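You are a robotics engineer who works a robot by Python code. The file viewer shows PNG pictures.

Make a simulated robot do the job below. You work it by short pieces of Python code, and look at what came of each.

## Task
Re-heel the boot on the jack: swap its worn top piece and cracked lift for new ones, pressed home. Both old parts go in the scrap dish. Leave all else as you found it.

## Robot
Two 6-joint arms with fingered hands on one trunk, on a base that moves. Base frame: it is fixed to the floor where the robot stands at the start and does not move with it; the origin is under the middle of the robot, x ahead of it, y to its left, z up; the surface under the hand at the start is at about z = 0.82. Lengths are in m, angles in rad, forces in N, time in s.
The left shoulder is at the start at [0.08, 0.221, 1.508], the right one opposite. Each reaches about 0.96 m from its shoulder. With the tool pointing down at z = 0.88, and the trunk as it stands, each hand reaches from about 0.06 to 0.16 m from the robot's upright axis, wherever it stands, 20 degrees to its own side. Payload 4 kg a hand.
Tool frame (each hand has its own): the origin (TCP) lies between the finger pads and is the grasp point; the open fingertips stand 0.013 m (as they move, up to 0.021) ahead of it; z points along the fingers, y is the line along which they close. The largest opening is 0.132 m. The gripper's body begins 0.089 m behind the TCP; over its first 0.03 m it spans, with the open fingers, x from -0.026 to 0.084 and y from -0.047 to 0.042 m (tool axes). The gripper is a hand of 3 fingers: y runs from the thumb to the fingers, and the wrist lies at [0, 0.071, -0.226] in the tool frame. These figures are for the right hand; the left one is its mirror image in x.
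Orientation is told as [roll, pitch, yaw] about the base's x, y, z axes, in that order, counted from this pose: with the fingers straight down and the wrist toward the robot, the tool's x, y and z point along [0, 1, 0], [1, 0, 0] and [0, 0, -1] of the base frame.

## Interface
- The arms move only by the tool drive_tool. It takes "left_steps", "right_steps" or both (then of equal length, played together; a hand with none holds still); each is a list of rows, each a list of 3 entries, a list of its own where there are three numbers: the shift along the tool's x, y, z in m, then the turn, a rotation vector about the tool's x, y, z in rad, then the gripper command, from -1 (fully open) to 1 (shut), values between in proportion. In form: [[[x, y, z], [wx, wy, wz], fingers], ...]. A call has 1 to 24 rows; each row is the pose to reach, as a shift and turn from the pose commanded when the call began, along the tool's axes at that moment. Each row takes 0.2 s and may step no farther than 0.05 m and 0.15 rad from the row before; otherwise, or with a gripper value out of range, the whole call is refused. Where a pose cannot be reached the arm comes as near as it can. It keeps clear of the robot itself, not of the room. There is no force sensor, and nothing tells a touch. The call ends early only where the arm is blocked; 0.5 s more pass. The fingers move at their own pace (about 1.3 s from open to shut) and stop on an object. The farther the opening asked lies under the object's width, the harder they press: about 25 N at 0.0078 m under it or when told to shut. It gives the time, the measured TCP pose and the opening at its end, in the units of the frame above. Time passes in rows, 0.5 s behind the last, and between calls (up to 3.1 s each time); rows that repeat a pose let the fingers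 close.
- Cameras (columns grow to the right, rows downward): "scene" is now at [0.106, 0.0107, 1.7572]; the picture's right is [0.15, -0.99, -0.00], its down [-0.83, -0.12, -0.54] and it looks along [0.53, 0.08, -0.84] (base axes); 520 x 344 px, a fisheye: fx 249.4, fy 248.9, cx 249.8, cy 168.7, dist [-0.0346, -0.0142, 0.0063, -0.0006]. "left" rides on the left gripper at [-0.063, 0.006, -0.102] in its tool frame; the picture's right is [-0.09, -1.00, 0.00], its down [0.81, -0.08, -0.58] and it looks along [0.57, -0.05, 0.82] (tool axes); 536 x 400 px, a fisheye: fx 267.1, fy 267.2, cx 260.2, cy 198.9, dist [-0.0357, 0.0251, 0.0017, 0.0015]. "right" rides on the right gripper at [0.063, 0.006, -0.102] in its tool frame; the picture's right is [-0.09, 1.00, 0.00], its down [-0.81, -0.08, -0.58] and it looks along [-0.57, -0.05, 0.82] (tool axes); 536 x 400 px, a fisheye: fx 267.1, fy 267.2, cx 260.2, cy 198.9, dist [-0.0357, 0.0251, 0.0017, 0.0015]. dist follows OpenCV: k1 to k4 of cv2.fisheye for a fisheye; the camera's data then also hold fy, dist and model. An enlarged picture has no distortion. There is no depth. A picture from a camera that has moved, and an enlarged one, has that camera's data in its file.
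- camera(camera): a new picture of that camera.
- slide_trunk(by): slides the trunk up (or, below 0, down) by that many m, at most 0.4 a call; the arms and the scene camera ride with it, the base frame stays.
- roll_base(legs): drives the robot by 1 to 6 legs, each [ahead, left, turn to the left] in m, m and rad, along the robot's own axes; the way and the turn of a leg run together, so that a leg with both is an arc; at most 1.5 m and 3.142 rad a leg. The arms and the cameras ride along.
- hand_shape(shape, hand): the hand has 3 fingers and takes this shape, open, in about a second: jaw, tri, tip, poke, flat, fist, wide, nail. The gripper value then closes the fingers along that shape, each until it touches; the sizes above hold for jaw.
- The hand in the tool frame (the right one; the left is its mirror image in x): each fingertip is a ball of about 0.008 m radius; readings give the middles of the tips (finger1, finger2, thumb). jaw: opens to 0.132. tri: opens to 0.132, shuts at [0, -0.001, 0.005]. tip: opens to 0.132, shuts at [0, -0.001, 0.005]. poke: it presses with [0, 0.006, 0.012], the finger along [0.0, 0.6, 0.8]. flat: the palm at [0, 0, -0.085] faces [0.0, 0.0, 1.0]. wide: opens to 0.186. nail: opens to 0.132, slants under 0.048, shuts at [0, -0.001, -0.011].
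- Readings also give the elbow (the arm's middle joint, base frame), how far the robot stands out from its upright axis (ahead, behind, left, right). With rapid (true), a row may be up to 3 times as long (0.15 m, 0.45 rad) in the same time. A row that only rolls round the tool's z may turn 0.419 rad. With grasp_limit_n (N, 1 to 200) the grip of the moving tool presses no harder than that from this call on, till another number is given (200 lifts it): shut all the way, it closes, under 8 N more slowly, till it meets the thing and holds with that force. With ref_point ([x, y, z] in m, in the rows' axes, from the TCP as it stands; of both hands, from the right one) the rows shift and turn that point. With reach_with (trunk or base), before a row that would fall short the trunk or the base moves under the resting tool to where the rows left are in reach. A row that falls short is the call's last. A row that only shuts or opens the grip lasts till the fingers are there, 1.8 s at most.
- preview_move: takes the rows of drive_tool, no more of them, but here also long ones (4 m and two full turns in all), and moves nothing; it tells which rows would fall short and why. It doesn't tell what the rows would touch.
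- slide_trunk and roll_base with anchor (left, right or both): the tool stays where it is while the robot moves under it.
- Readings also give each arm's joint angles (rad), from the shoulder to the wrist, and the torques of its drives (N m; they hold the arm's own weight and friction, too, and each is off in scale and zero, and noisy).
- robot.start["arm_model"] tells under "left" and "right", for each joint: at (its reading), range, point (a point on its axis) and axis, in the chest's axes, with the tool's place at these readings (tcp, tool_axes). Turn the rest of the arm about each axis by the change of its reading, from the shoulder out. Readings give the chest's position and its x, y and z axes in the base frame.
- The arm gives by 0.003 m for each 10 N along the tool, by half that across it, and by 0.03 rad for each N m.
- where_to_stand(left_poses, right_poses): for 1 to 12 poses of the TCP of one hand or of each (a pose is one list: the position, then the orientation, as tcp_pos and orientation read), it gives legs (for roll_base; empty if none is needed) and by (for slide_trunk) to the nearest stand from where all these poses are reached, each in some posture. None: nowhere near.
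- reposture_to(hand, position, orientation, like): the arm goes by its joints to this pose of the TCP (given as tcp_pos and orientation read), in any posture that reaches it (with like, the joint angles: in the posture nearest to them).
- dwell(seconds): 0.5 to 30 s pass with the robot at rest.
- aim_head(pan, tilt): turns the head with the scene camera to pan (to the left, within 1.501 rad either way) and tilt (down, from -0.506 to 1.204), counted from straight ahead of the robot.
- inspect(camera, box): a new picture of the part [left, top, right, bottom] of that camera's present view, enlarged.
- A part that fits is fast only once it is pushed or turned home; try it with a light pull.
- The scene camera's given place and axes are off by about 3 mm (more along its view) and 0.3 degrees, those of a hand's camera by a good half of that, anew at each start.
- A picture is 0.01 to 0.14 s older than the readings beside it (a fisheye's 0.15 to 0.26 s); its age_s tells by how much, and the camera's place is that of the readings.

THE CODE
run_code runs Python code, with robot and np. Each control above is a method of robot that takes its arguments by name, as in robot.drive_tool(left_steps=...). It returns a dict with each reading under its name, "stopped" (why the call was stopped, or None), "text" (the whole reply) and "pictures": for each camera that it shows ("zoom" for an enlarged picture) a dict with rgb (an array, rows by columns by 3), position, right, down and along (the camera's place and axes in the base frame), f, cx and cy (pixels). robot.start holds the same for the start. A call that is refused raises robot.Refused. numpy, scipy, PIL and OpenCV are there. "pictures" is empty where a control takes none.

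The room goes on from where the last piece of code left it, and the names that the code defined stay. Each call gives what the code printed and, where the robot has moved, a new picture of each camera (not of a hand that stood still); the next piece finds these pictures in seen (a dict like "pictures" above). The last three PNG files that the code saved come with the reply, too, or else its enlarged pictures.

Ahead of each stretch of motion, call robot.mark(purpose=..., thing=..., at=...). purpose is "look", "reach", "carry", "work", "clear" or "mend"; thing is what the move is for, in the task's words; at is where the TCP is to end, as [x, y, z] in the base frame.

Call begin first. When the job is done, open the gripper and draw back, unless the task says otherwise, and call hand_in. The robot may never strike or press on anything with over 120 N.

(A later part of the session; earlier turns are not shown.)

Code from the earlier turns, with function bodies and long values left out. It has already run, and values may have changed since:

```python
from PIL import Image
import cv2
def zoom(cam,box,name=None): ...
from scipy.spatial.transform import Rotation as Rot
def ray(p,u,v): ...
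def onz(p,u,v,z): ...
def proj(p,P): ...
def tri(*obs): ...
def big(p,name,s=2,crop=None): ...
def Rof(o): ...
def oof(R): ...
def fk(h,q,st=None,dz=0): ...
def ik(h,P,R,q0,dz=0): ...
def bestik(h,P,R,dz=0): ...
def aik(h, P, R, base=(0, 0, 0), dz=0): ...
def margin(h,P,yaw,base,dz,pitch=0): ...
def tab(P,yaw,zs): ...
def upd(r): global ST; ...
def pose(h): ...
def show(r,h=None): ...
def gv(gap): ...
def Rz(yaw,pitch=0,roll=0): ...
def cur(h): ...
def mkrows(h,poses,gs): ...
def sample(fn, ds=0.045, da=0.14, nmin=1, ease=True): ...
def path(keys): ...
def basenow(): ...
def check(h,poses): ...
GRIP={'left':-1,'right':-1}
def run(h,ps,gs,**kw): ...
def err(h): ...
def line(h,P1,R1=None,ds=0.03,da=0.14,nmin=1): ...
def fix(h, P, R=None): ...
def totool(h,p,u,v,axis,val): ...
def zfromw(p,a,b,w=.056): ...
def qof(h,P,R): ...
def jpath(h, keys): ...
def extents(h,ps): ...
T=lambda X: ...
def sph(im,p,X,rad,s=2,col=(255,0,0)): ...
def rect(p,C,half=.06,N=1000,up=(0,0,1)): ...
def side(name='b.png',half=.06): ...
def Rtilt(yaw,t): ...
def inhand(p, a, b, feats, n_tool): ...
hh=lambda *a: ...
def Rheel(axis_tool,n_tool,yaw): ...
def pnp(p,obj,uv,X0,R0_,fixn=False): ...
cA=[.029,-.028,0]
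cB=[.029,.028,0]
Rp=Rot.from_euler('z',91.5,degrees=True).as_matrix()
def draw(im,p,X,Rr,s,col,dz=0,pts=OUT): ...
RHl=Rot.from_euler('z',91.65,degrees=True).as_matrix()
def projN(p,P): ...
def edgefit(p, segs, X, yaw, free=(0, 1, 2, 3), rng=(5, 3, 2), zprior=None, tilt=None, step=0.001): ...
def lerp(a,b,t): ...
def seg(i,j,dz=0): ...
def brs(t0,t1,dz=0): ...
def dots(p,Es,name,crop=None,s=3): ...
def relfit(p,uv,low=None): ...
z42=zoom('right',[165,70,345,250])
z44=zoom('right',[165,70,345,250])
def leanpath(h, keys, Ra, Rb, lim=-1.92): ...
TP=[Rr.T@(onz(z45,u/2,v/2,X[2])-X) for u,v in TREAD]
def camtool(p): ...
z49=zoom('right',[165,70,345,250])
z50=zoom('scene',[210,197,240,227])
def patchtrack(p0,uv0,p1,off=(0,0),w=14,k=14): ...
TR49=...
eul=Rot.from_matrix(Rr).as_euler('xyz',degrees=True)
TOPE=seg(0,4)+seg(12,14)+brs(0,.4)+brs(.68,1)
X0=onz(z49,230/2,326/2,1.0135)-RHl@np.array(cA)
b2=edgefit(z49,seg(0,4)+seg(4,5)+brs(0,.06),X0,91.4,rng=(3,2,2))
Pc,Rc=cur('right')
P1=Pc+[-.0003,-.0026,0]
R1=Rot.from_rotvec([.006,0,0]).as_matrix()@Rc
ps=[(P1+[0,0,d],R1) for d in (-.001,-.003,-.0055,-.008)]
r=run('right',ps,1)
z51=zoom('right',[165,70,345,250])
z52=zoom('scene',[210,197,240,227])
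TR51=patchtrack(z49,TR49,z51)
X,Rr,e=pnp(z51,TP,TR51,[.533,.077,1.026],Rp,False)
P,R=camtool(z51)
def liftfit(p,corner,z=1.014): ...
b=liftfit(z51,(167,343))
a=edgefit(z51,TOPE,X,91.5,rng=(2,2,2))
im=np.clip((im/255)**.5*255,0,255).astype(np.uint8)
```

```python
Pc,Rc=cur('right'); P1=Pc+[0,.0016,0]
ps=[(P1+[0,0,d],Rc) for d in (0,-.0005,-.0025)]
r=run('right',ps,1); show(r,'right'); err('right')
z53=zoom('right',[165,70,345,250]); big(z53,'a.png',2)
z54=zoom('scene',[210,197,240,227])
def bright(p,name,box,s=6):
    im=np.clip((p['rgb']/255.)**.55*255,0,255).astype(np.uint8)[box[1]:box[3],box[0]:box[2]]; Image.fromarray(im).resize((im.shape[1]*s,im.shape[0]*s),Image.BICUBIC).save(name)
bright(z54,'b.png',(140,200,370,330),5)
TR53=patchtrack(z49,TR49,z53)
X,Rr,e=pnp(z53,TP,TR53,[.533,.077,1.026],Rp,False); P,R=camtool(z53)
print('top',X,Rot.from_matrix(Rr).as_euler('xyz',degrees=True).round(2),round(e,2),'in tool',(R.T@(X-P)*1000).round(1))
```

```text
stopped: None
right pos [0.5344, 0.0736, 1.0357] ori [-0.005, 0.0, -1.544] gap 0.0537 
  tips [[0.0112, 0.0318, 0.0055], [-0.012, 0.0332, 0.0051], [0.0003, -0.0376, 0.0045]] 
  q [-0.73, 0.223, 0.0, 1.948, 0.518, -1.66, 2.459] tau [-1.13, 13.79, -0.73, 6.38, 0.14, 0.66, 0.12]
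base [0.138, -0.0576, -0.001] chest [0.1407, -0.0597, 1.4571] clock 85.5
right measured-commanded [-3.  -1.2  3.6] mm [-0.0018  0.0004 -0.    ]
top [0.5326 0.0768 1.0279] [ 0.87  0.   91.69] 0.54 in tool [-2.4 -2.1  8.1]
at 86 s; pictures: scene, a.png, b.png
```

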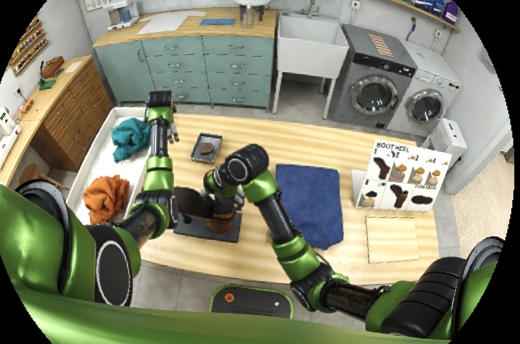

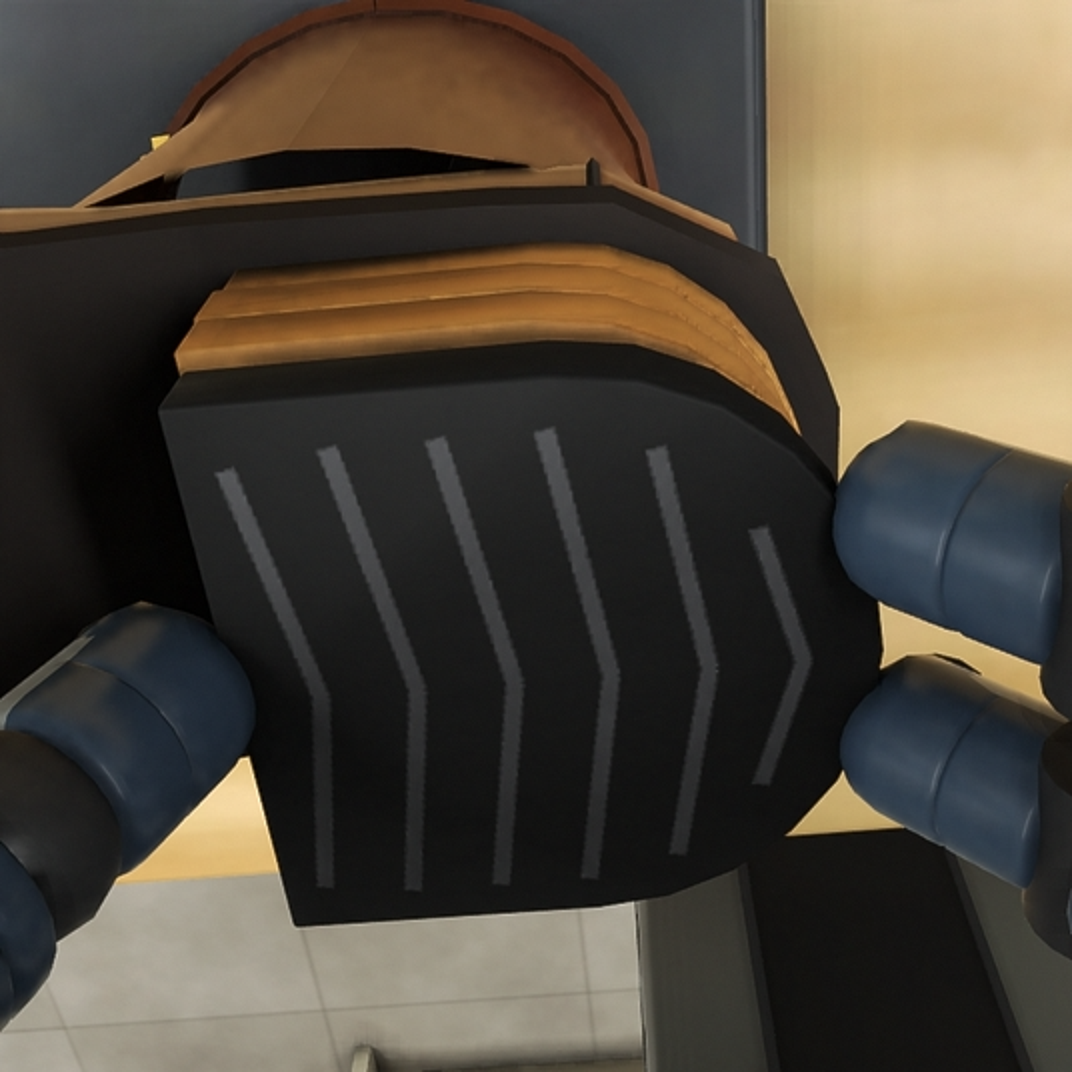

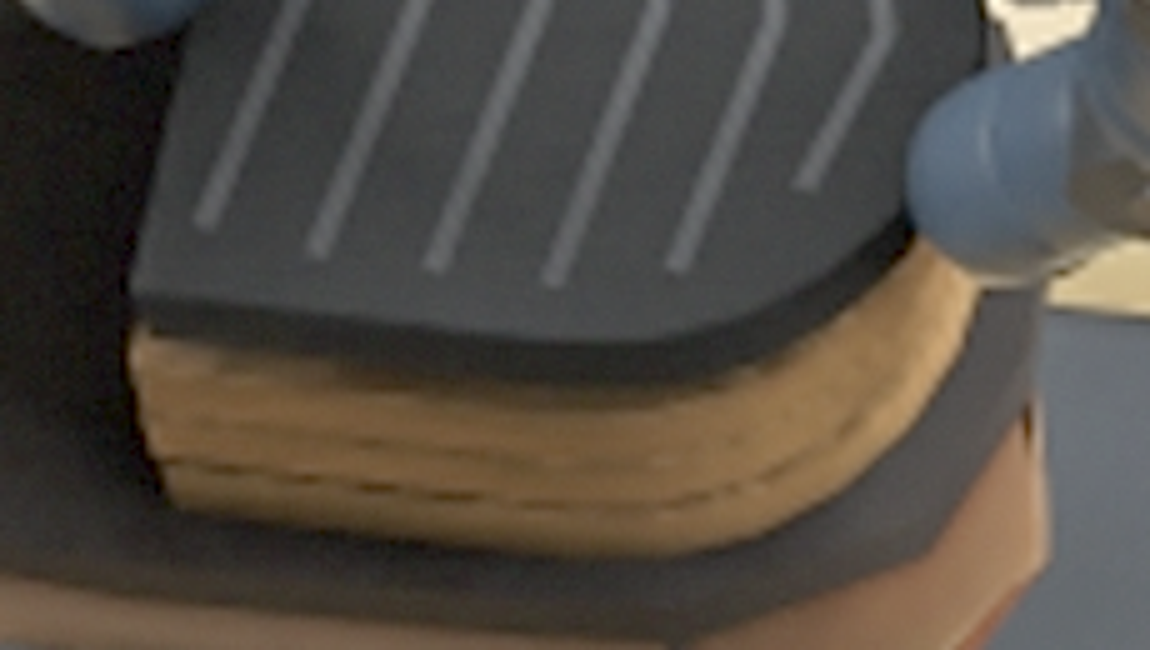

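```python
def stackfit(p,corner,z=1.014):
    # the lowest lift's silhouette on the dark sole and the breast corner are sharp: use the whole stack
    X0=onz(p,corner[0]/2,corner[1]/2,z)-Rp@np.array(cA); return X0
for p,c,cb,nm in ((z42,(215,331),(267,257),'z42'),(z44,(217,353),(273,274),'z44'),(z49,(230,326),(279,251),'z49'),(z51,(167,343),(228,263),'z51'),(z53,(174,356),(235,272),'z53')):
    print(nm,'from top corner',stackfit(p,c,1.0135),'cam',p['position'])
b=liftfit(z53,(174,356)); a=edgefit(z53,TOPE,X,91.6,rng=(2,2,2)); print('top edges',a[:3])
# arc vertices of the lift stack, picked by hand, against the breast corner: gives the depth
dots(z53,[a[3],b[3]],'a.png',(60,100,440,260),s=4)
zq=zoom('right',[178,98,218,138]); bright(zq,'b.png',(0,0,536,536),2)
zq2=zoom('right',[275,95,325,145]); bright(zq2,'c.png',(0,0,536,536),2)
```

```text
z42 from top corner [0.5313 0.0784 1.0135] cam [0.5934 0.0739 1.1388]
z44 from top corner [0.5326 0.0782 1.0135] cam [0.5947 0.0743 1.133 ]
z49 from top corner [0.5301 0.0768 1.0135] cam [0.5962 0.0726 1.1459]
z51 from top corner [0.5332 0.0782 1.0135] cam [0.5986 0.0687 1.1386]
z53 from top corner [0.5324 0.0789 1.0135] cam [0.5987 0.0701 1.1376]
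lift corner [0.5325 0.0787 1.014 ] free (array([0.5331, 0.0784, 1.0169]), array([90.2816,  0.    ,  0.    ]), 1.1290035314196538) zfix (array([0.5323, 0.0789, 1.014 ]), array([91.1058,  0.    ,  0.    ]), 0.9289414018255205)
top edges (array([0.5327, 0.0768, 1.0284]), array([91.2327,  0.    ,  0.    ]), 0.12166228846538803)
at 86 s; pictures: a.png, b.png, c.png
```

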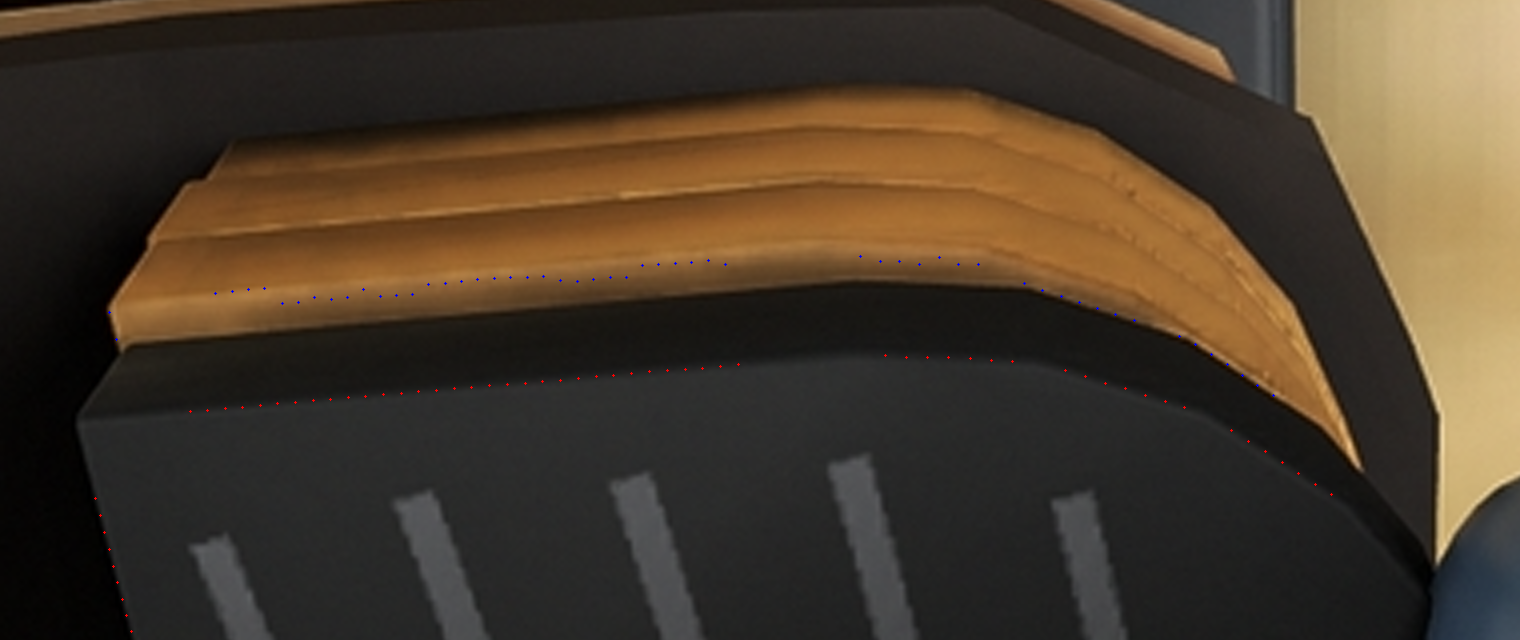

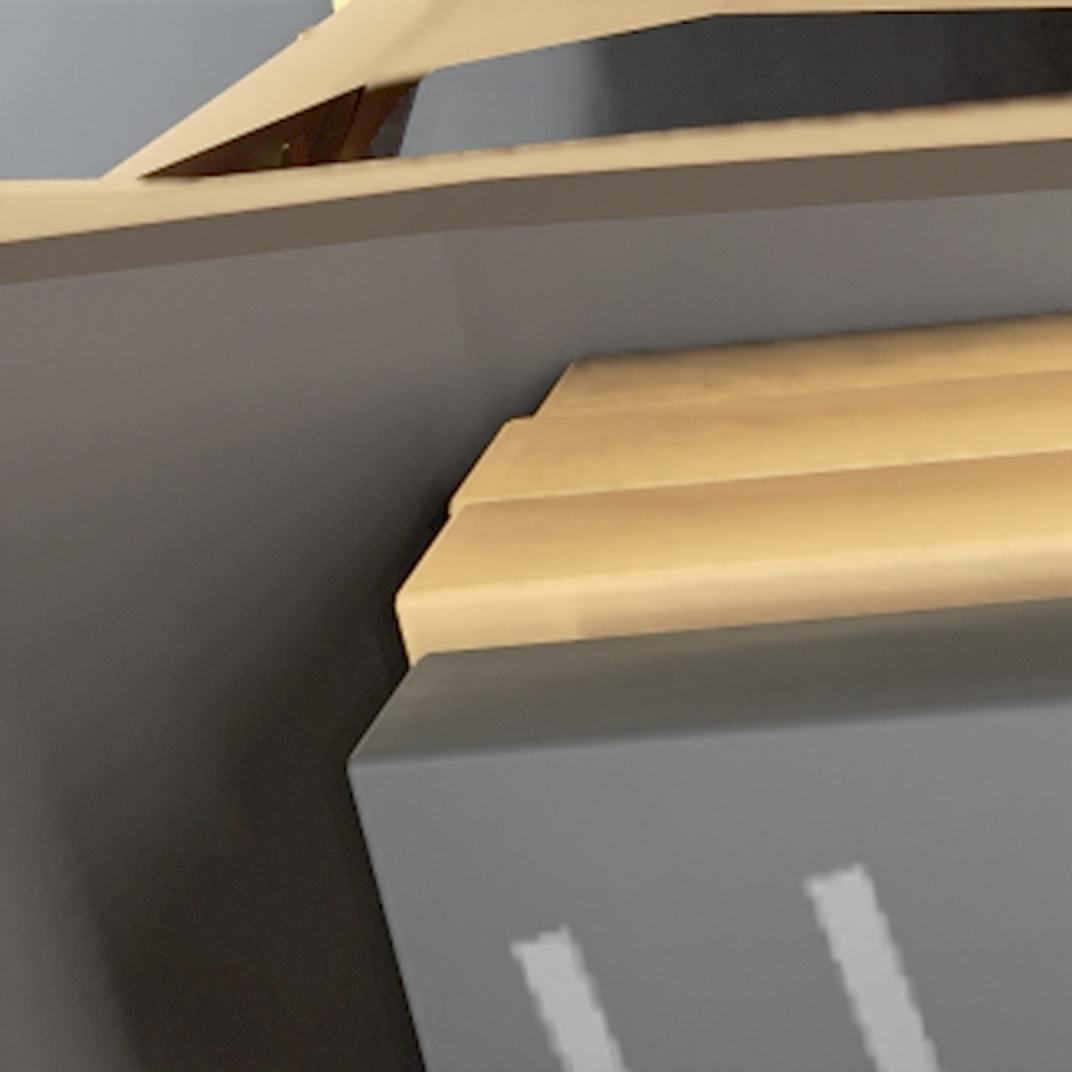

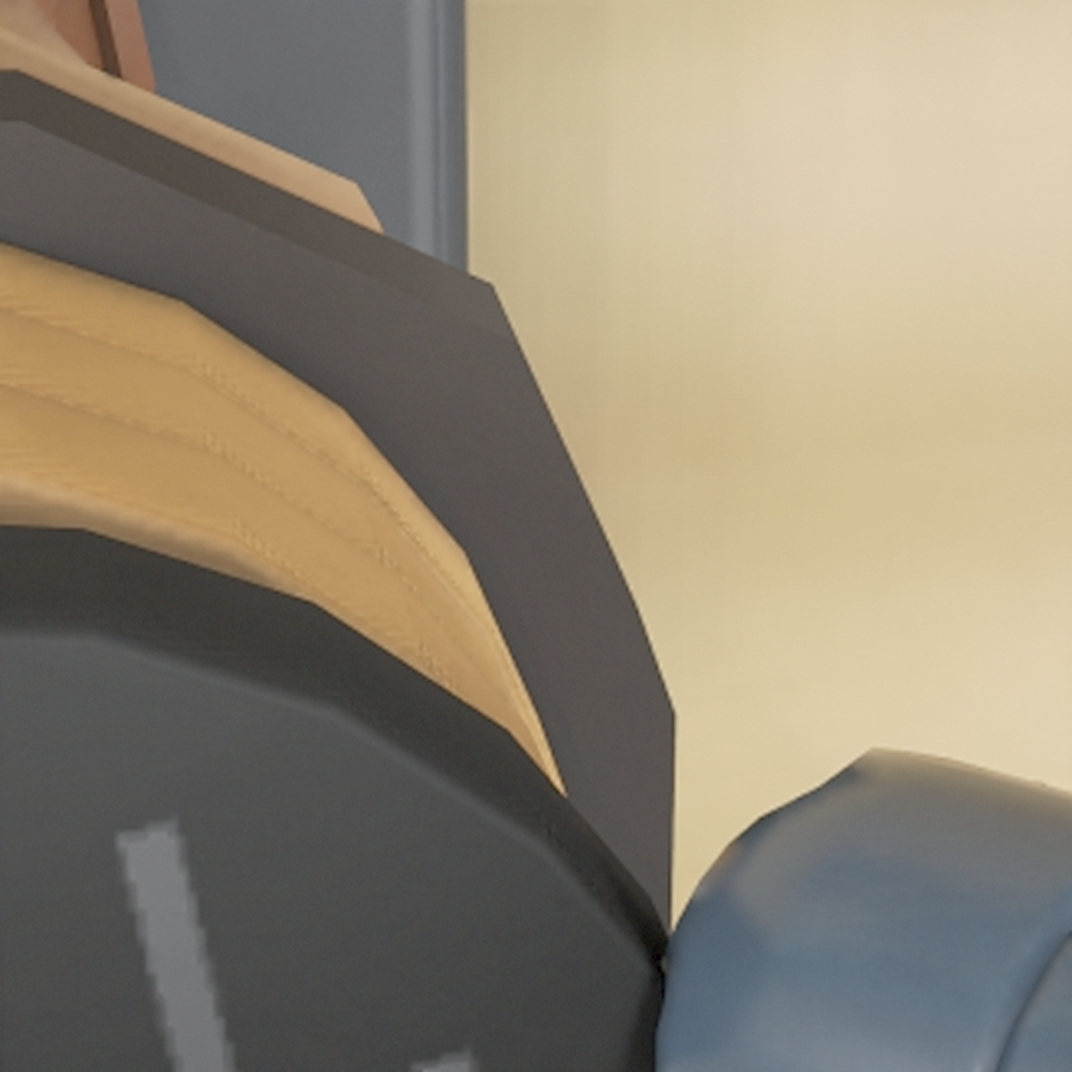

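```python
robot.mark(purpose='mend',thing='new top piece',at=[.534,.0745,1.038])
Pc,Rc=cur('right'); P1=Pc+[-.0004,.0002,0]
ps=[(P1+[0,0,d],Rc) for d in (.003,.004)]
r=run('right',ps,1); show(r,'right'); err('right')
def look(n=['a.png','b.png']):
    p=zoom('right',[165,70,345,250]); big(p,n[0],2)
    s=zoom('scene',[210,197,240,227]); bright(s,n[1],(140,200,370,330),5)
    X,Rr,e=pnp(p,TP,patchtrack(z49,TR49,p),[.533,.077,1.026],Rp,False); P,R=camtool(p)
    print('top',X,Rot.from_matrix(Rr).as_euler('xyz',degrees=True).round(2),round(e,2),'in tool',(R.T@(X-P)*1000).round(1))
    # lift's breast corner, tracked from the last picture
    c=patchtrack(z53,[(174/2+1,356/2-3)],p,w=12,k=22)[0]; c=(c[0]-1,c[1]+3); X0=onz(p,c[0],c[1],1.014)-Rp@np.array(cA)
    print('corner px',np.array(c)*2,'lift',X0,'top - pins (mm)',((X-X0-[-.0004,-.0002,0])*1000).round(1))
    return p,s,X,X0
z55,z56,X,X0=look()
```

```text
stopped: None
right pos [0.5327, 0.074, 1.0367] ori [-0.006, 0.003, -1.543] gap 0.0535 
  tips [[0.0112, 0.0318, 0.0055], [-0.012, 0.0332, 0.0051], [0.0003, -0.0376, 0.0045]] 
  q [-0.731, 0.225, 0.0, 1.953, 0.518, -1.665, 2.464] tau [0.67, 17.77, -0.43, 8.75, 0.28, 0.39, 0.15]
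base [0.138, -0.0575, -0.001] chest [0.1415, -0.0586, 1.4575] clock 86.4
right measured-commanded [-4.3 -1.   0.6] mm [0.0012 0.0015 0.001 ]
top [0.5308 0.0767 1.0273] [-0.3   0.97 91.59] 0.49 in tool [-2.3 -2.5  9.6]
corner px [188. 345.] lift [0.5314 0.0768 1.014 ] top - pins (mm) [-0.2  0.1 13.3]
at 86 s; pictures: scene, a.png, b.png
```

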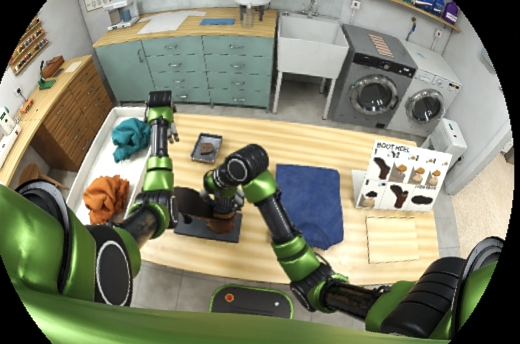

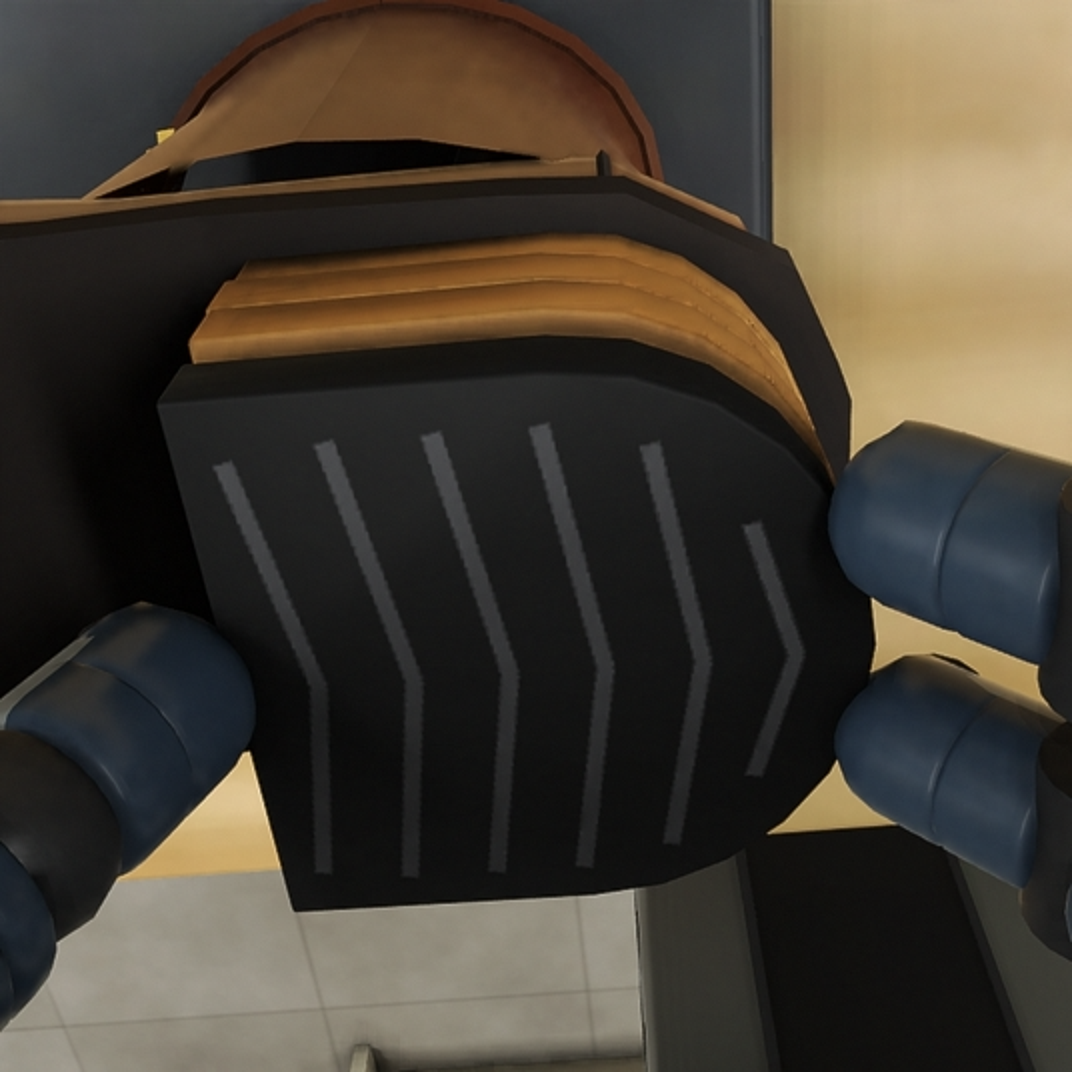

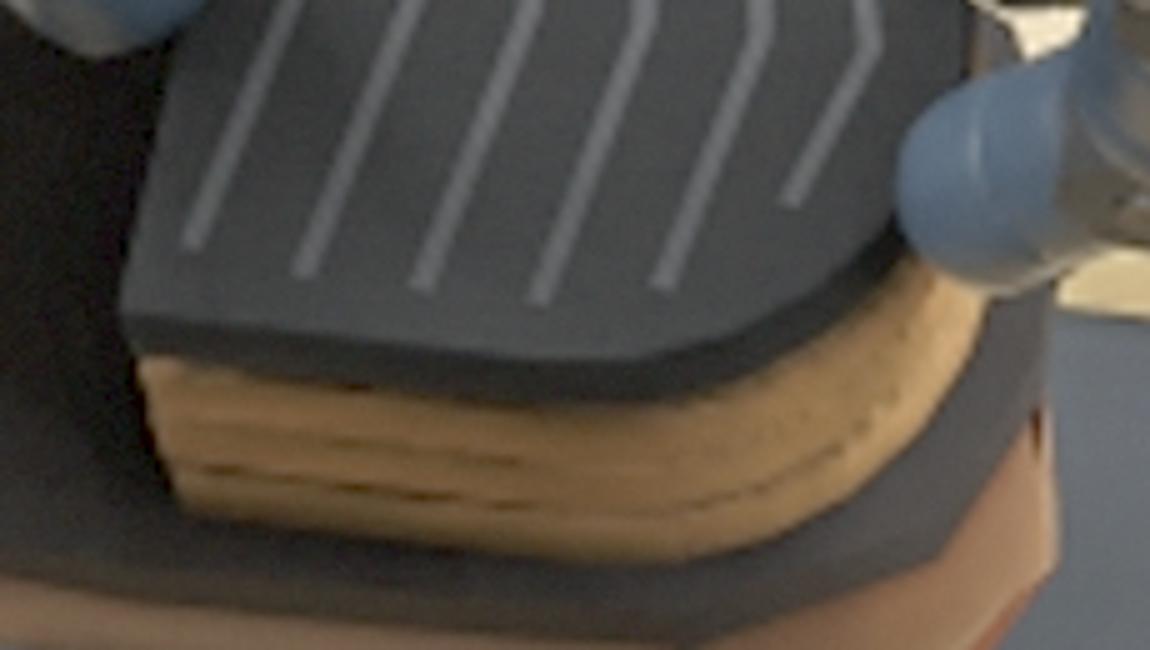

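```python
robot.mark(purpose='carry',thing='new top piece',at=[.533,.074,1.031])
Pc,Rc=cur('right')
ps=[(Pc+[0,0,d],Rc) for d in (-.002,-.0045,-.007)]
r=run('right',ps,1); show(r,'right'); err('right')
z57,z58,X,X0=look()
```

```text
stopped: None
right pos [0.5337, 0.074, 1.0324] ori [-0.005, 0.005, -1.544] gap 0.0533 
  tips [[0.0112, 0.0318, 0.0055], [-0.012, 0.0332, 0.0051], [0.0001, -0.0375, 0.0041]] 
  q [-0.731, 0.216, 0.0, 1.944, 0.518, -1.649, 2.456] tau [0.57, 14.08, -0.31, 7.23, 0.13, 0.26, 0.17]
base [0.138, -0.0575, -0.001] chest [0.1415, -0.0588, 1.4576] clock 87.3
right measured-commanded [-3.3 -1.   3.3] mm [ 0.0032  0.0006 -0.    ]
top [0.5298 0.0779 1.0226] [-0.23  1.02 91.61] 0.65 in tool [-2.3 -2.7  9.8]
corner px [195.5 329. ] lift [0.533  0.0756 1.014 ] top - pins (mm) [-2.9  2.5  8.6]
at 87 s; pictures: scene, right, a.png, b.png
```

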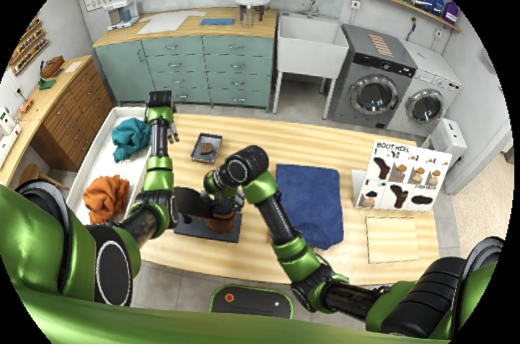

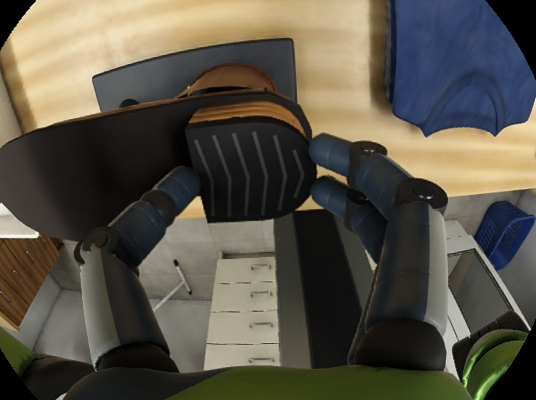

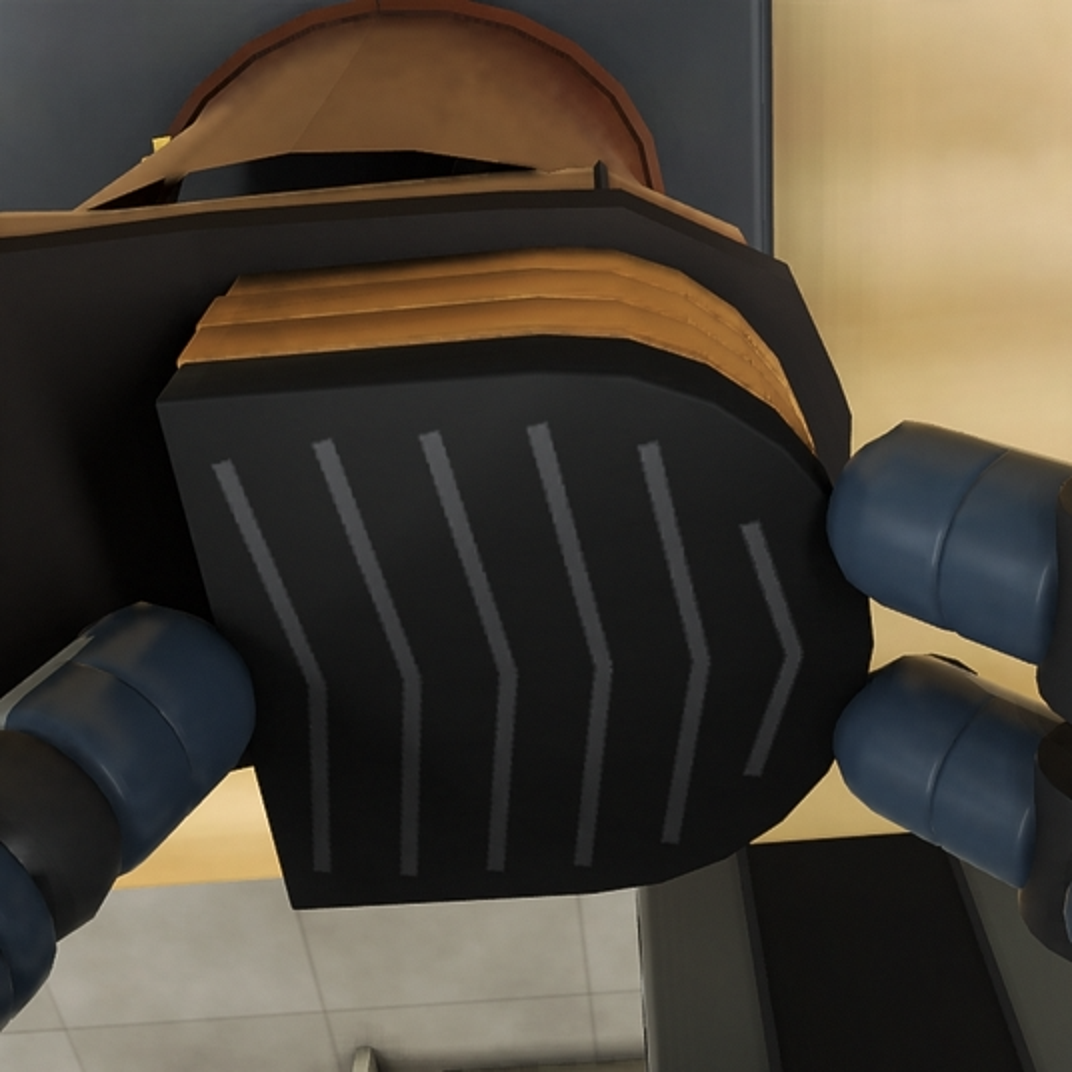

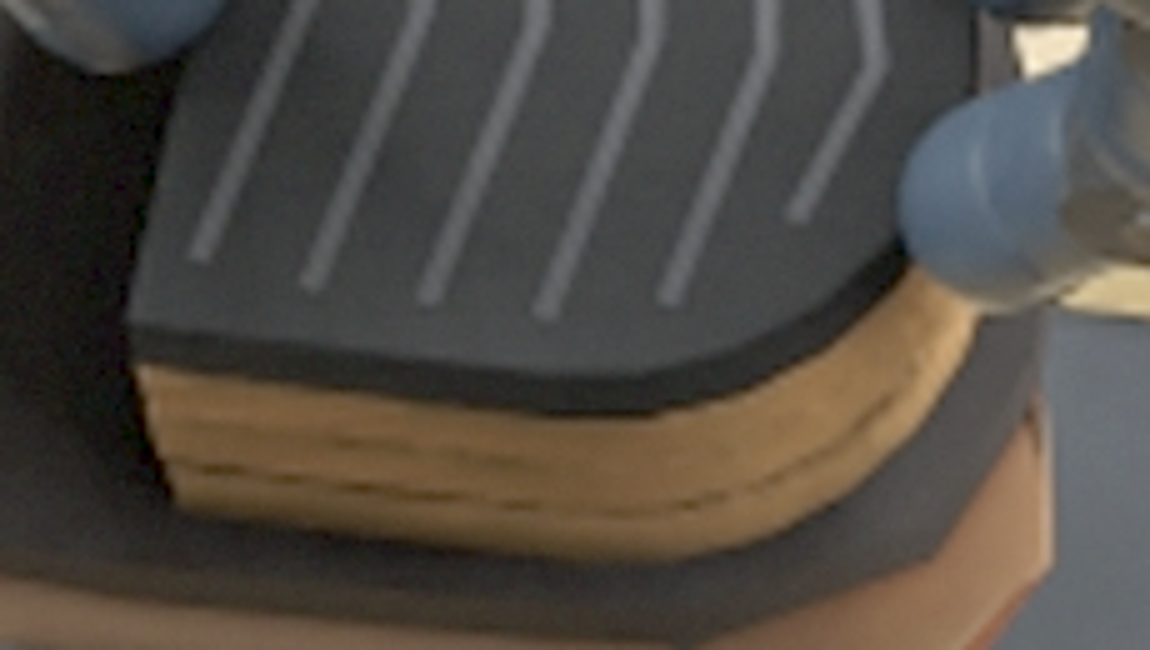

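```python
robot.mark(purpose='work',thing='new top piece',at=[0.531,0.0755,1.039])
Pc,Rc=cur('right'); Rp0=Rot.from_rotvec([-0.008,0,0]).as_matrix()@Rc
P1=Pc+[-.0015,.0012,.014]
ps=[(Pc,Rc),(Pc+[0,0,.007],Rc),(P1,Rp0),(P1,Rp0)]
r=run('right',ps,[gv(.066),gv(.066),gv(.066),gv(.016)],grasp_limit_n=200); show(r,'right'); err('right')
z59=zoom('right',[165,70,345,250]); big(z59,'a.png',2)
z60=zoom('scene',[210,197,240,227]); bright(z60,'b.png',(140,140,370,330),5)
```

```text
stopped: None
right pos [0.5318, 0.0748, 1.0432] ori [-0.007, -0.008, -1.542] gap 0.0164 
  tips [[0.0117, 0.0142, 0.004], [-0.0116, 0.0146, 0.004], [-0.0006, -0.0144, 0.0034]] 
  q [-0.738, 0.236, 0.0, 1.96, 0.51, -1.686, 2.478] tau [0.63, 16.98, -0.8, 8.48, 0.11, 0.48, 0.17]
base [0.138, -0.0575, -0.001] chest [0.1416, -0.0586, 1.4576] clock 90.7
right measured-commanded [-3.7 -1.4  0.1] mm [-0.0018  0.0022  0.0019]
at 91 s; pictures: scene, right, a.png, b.png
```

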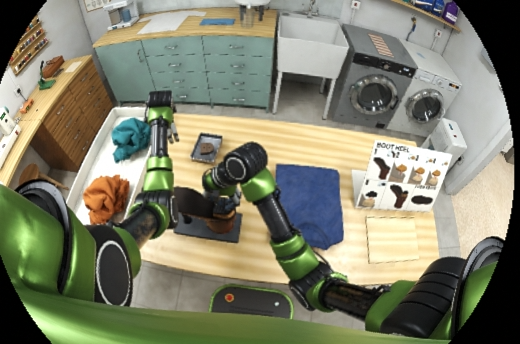

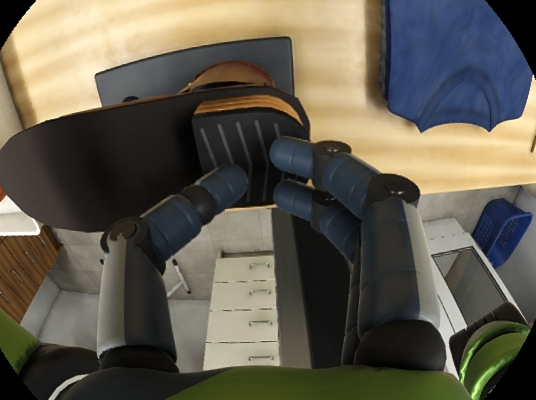

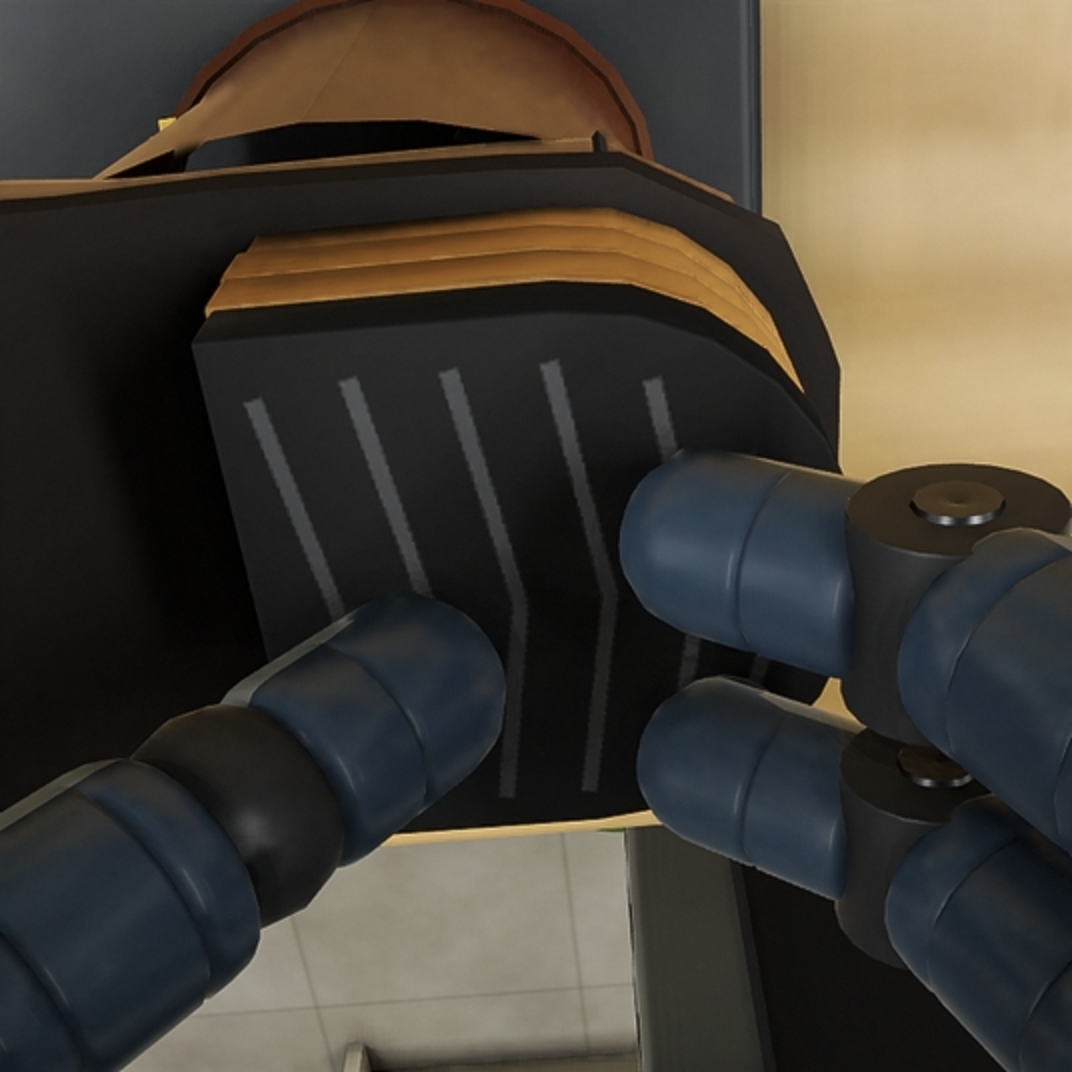

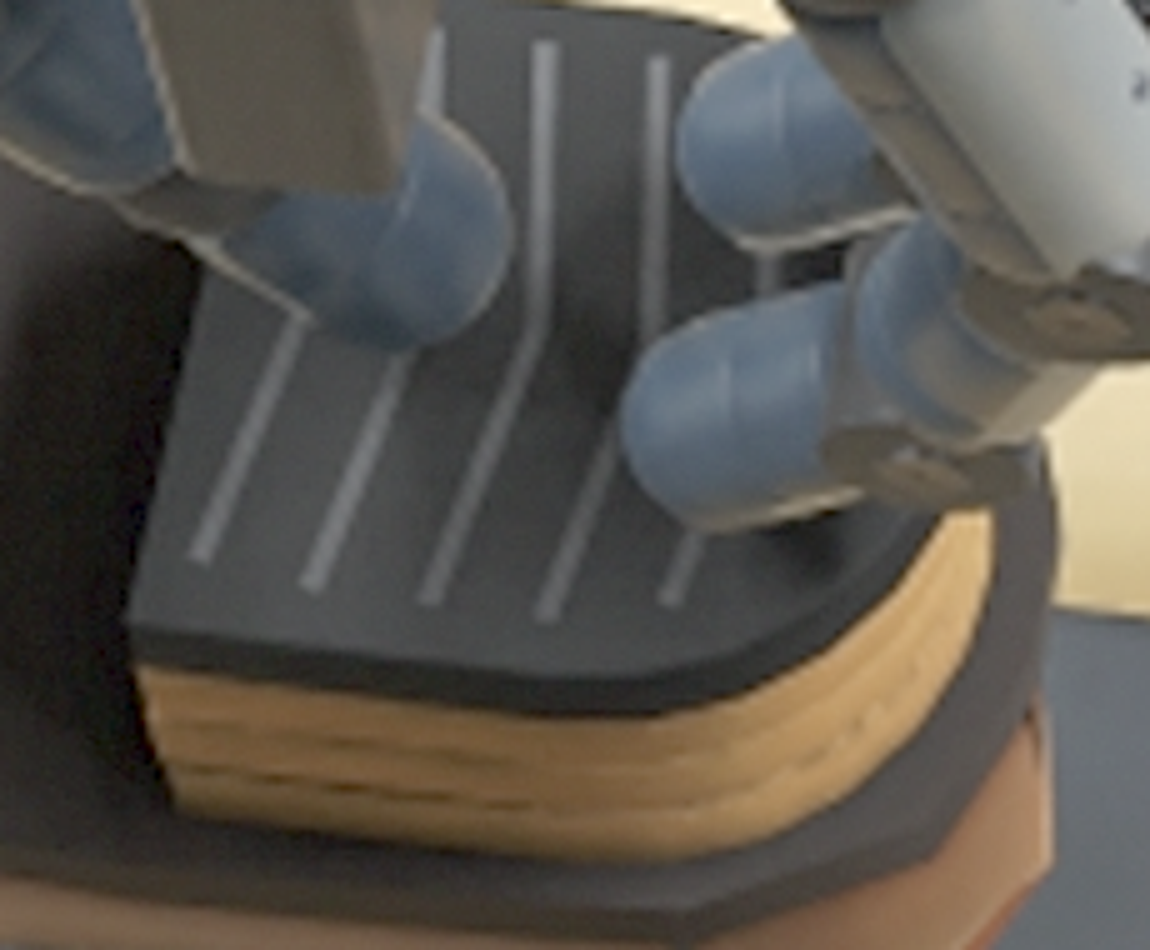

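```python
Pc,Rc=cur('right'); g=GRIP['right']; P1=Pc.copy()
r=run('right',[(P1+[0,0,d],Rc) for d in (-.005,-.010,-.015,-.019)],g); show(r,'right'); err('right')
z61=zoom('right',[165,70,345,250]); big(z61,'a.png',2)
z62=zoom('scene',[210,197,240,227]); bright(z62,'b.png',(140,140,370,330),5)
```

```text
stopped: None
right pos [0.5313, 0.0731, 1.0385] ori [0.001, -0.008, -1.544] gap 0.0178 
  tips [[0.0113, 0.0111, 0.0014], [-0.0115, 0.0112, 0.002], [-0.0001, -0.0084, 0.0003]] 
  q [-0.737, 0.227, 0.0, 1.946, 0.506, -1.665, 2.464] tau [-1.82, 3.21, -0.83, -1.92, -0.21, 0.73, -0.14]
base [0.1379, -0.0577, -0.001] chest [0.1381, -0.0623, 1.4557] clock 92.1
right measured-commanded [-4.2 -3.1 14.4] mm [-0.0016 -0.0058  0.    ]
at 92 s; pictures: scene, right, a.png, b.png
```

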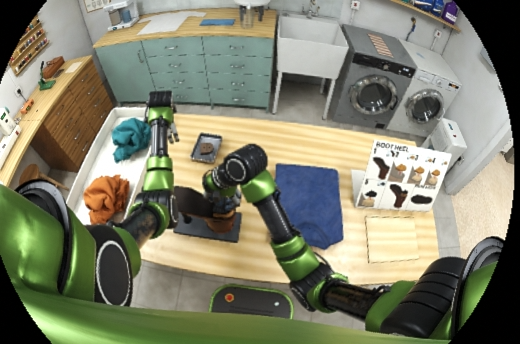

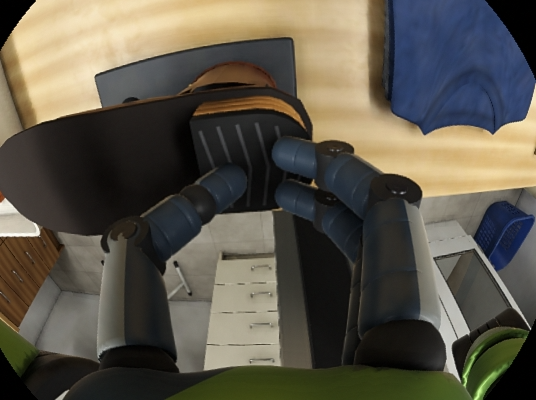

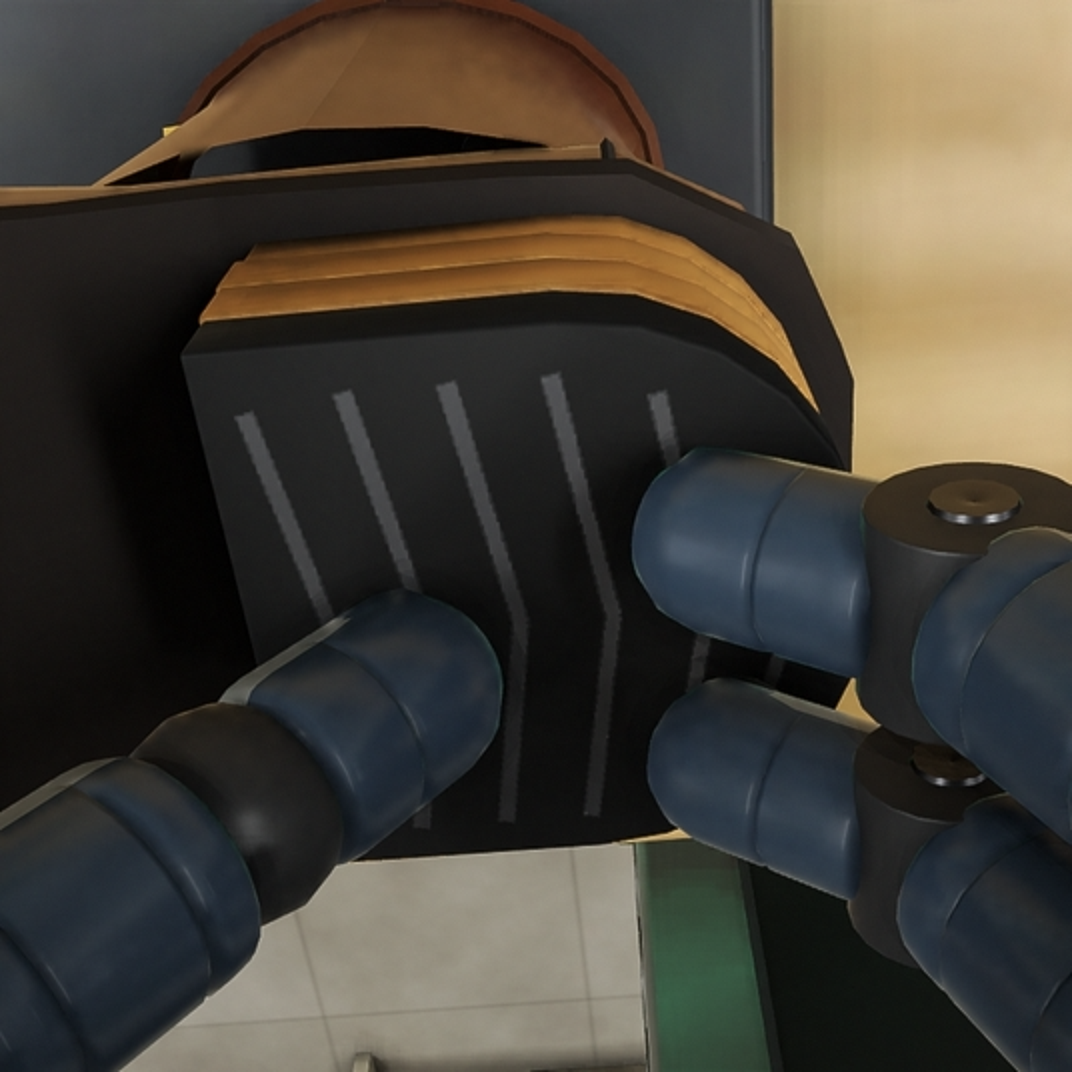

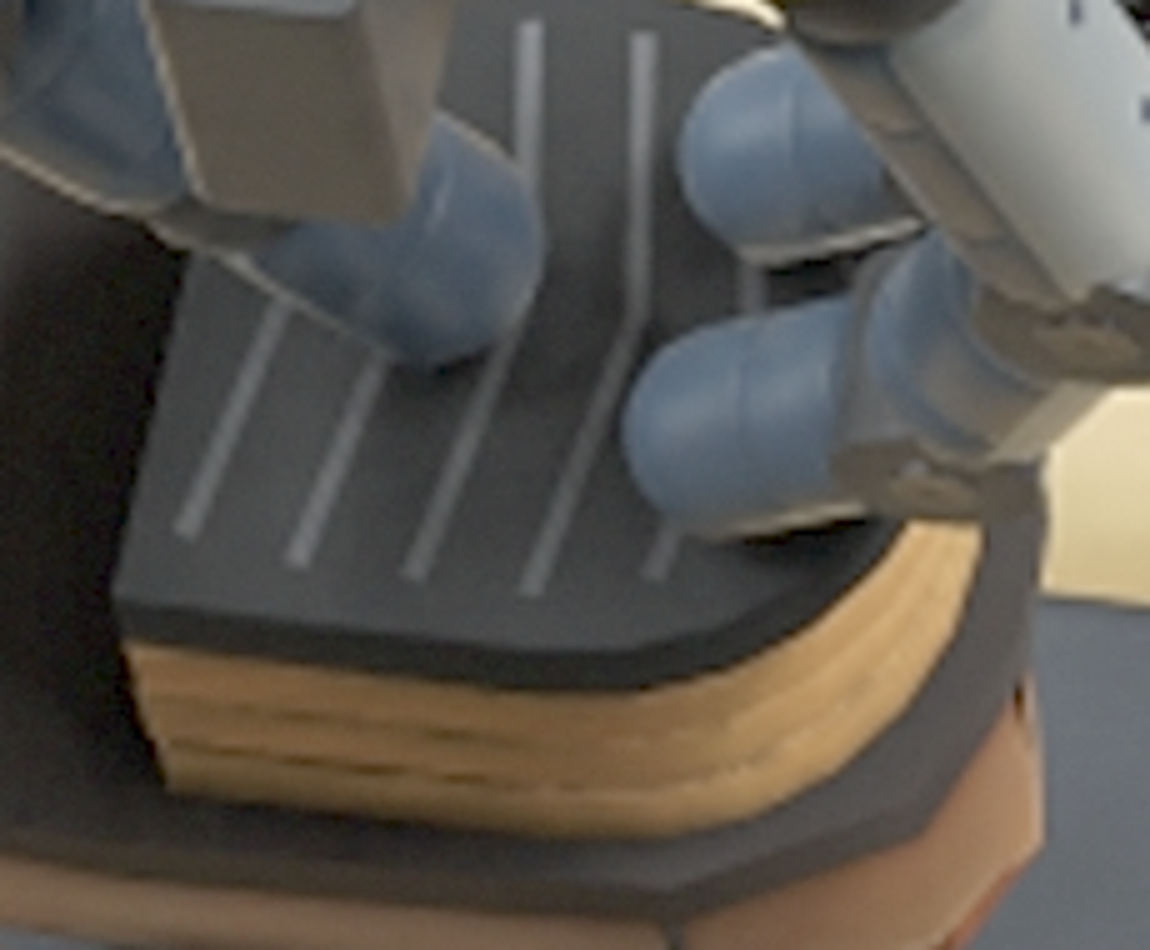

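```python
robot.mark(purpose='work',thing='new top piece',at=[0.5315,0.0745,1.029])
Pc,Rc=cur('right'); g=GRIP['right']; xy=Pc[:2]+[0,-.0005]
at=lambda z:(np.r_[xy,z],Rc)
ps=[at(1.036),at(1.045),at(1.045),at(1.036),at(1.028),at(1.027),at(1.027)]
gs=[g,g,gv(.068),gv(.068),gv(.068),gv(.068),1]
r=run('right',ps[:6],gs[:6]); show(r,'right'); err('right')
z63=zoom('right',[165,70,345,250]); big(z63,'a.png',2)
X,Rr,e=pnp(z63,TP,patchtrack(z49,TR49,z63,k=22),[.533,.077,1.023],Rp,False); P,R=camtool(z63)
print('top',X,Rot.from_matrix(Rr).as_euler('xyz',degrees=True).round(2),round(e,2),'in tool',(R.T@(X-P)*1000).round(1))
```

```text
stopped: None
right pos [0.5326, 0.0752, 1.0285] ori [-0.006, -0.009, -1.544] gap 0.0675 
  tips [[0.0113, 0.0417, 0.0052], [-0.0119, 0.0414, 0.0047], [0.0003, -0.0429, 0.0041]] 
  q [-0.738, 0.218, 0.0, 1.937, 0.508, -1.649, 2.457] tau [0.78, 16.18, -0.35, 8.26, 0.29, 0.52, 0.17]
base [0.138, -0.0576, -0.001] chest [0.1409, -0.0596, 1.4571] clock 94.4
right measured-commanded [-2.9 -0.5  1.5] mm [-0.0028  0.0012 -0.    ]
top [0.5301 0.079  1.0229] [-0.02 -0.01 91.41] 0.68 in tool [-0.9 -2.2  6.5]
at 94 s; pictures: scene, right, a.png
```

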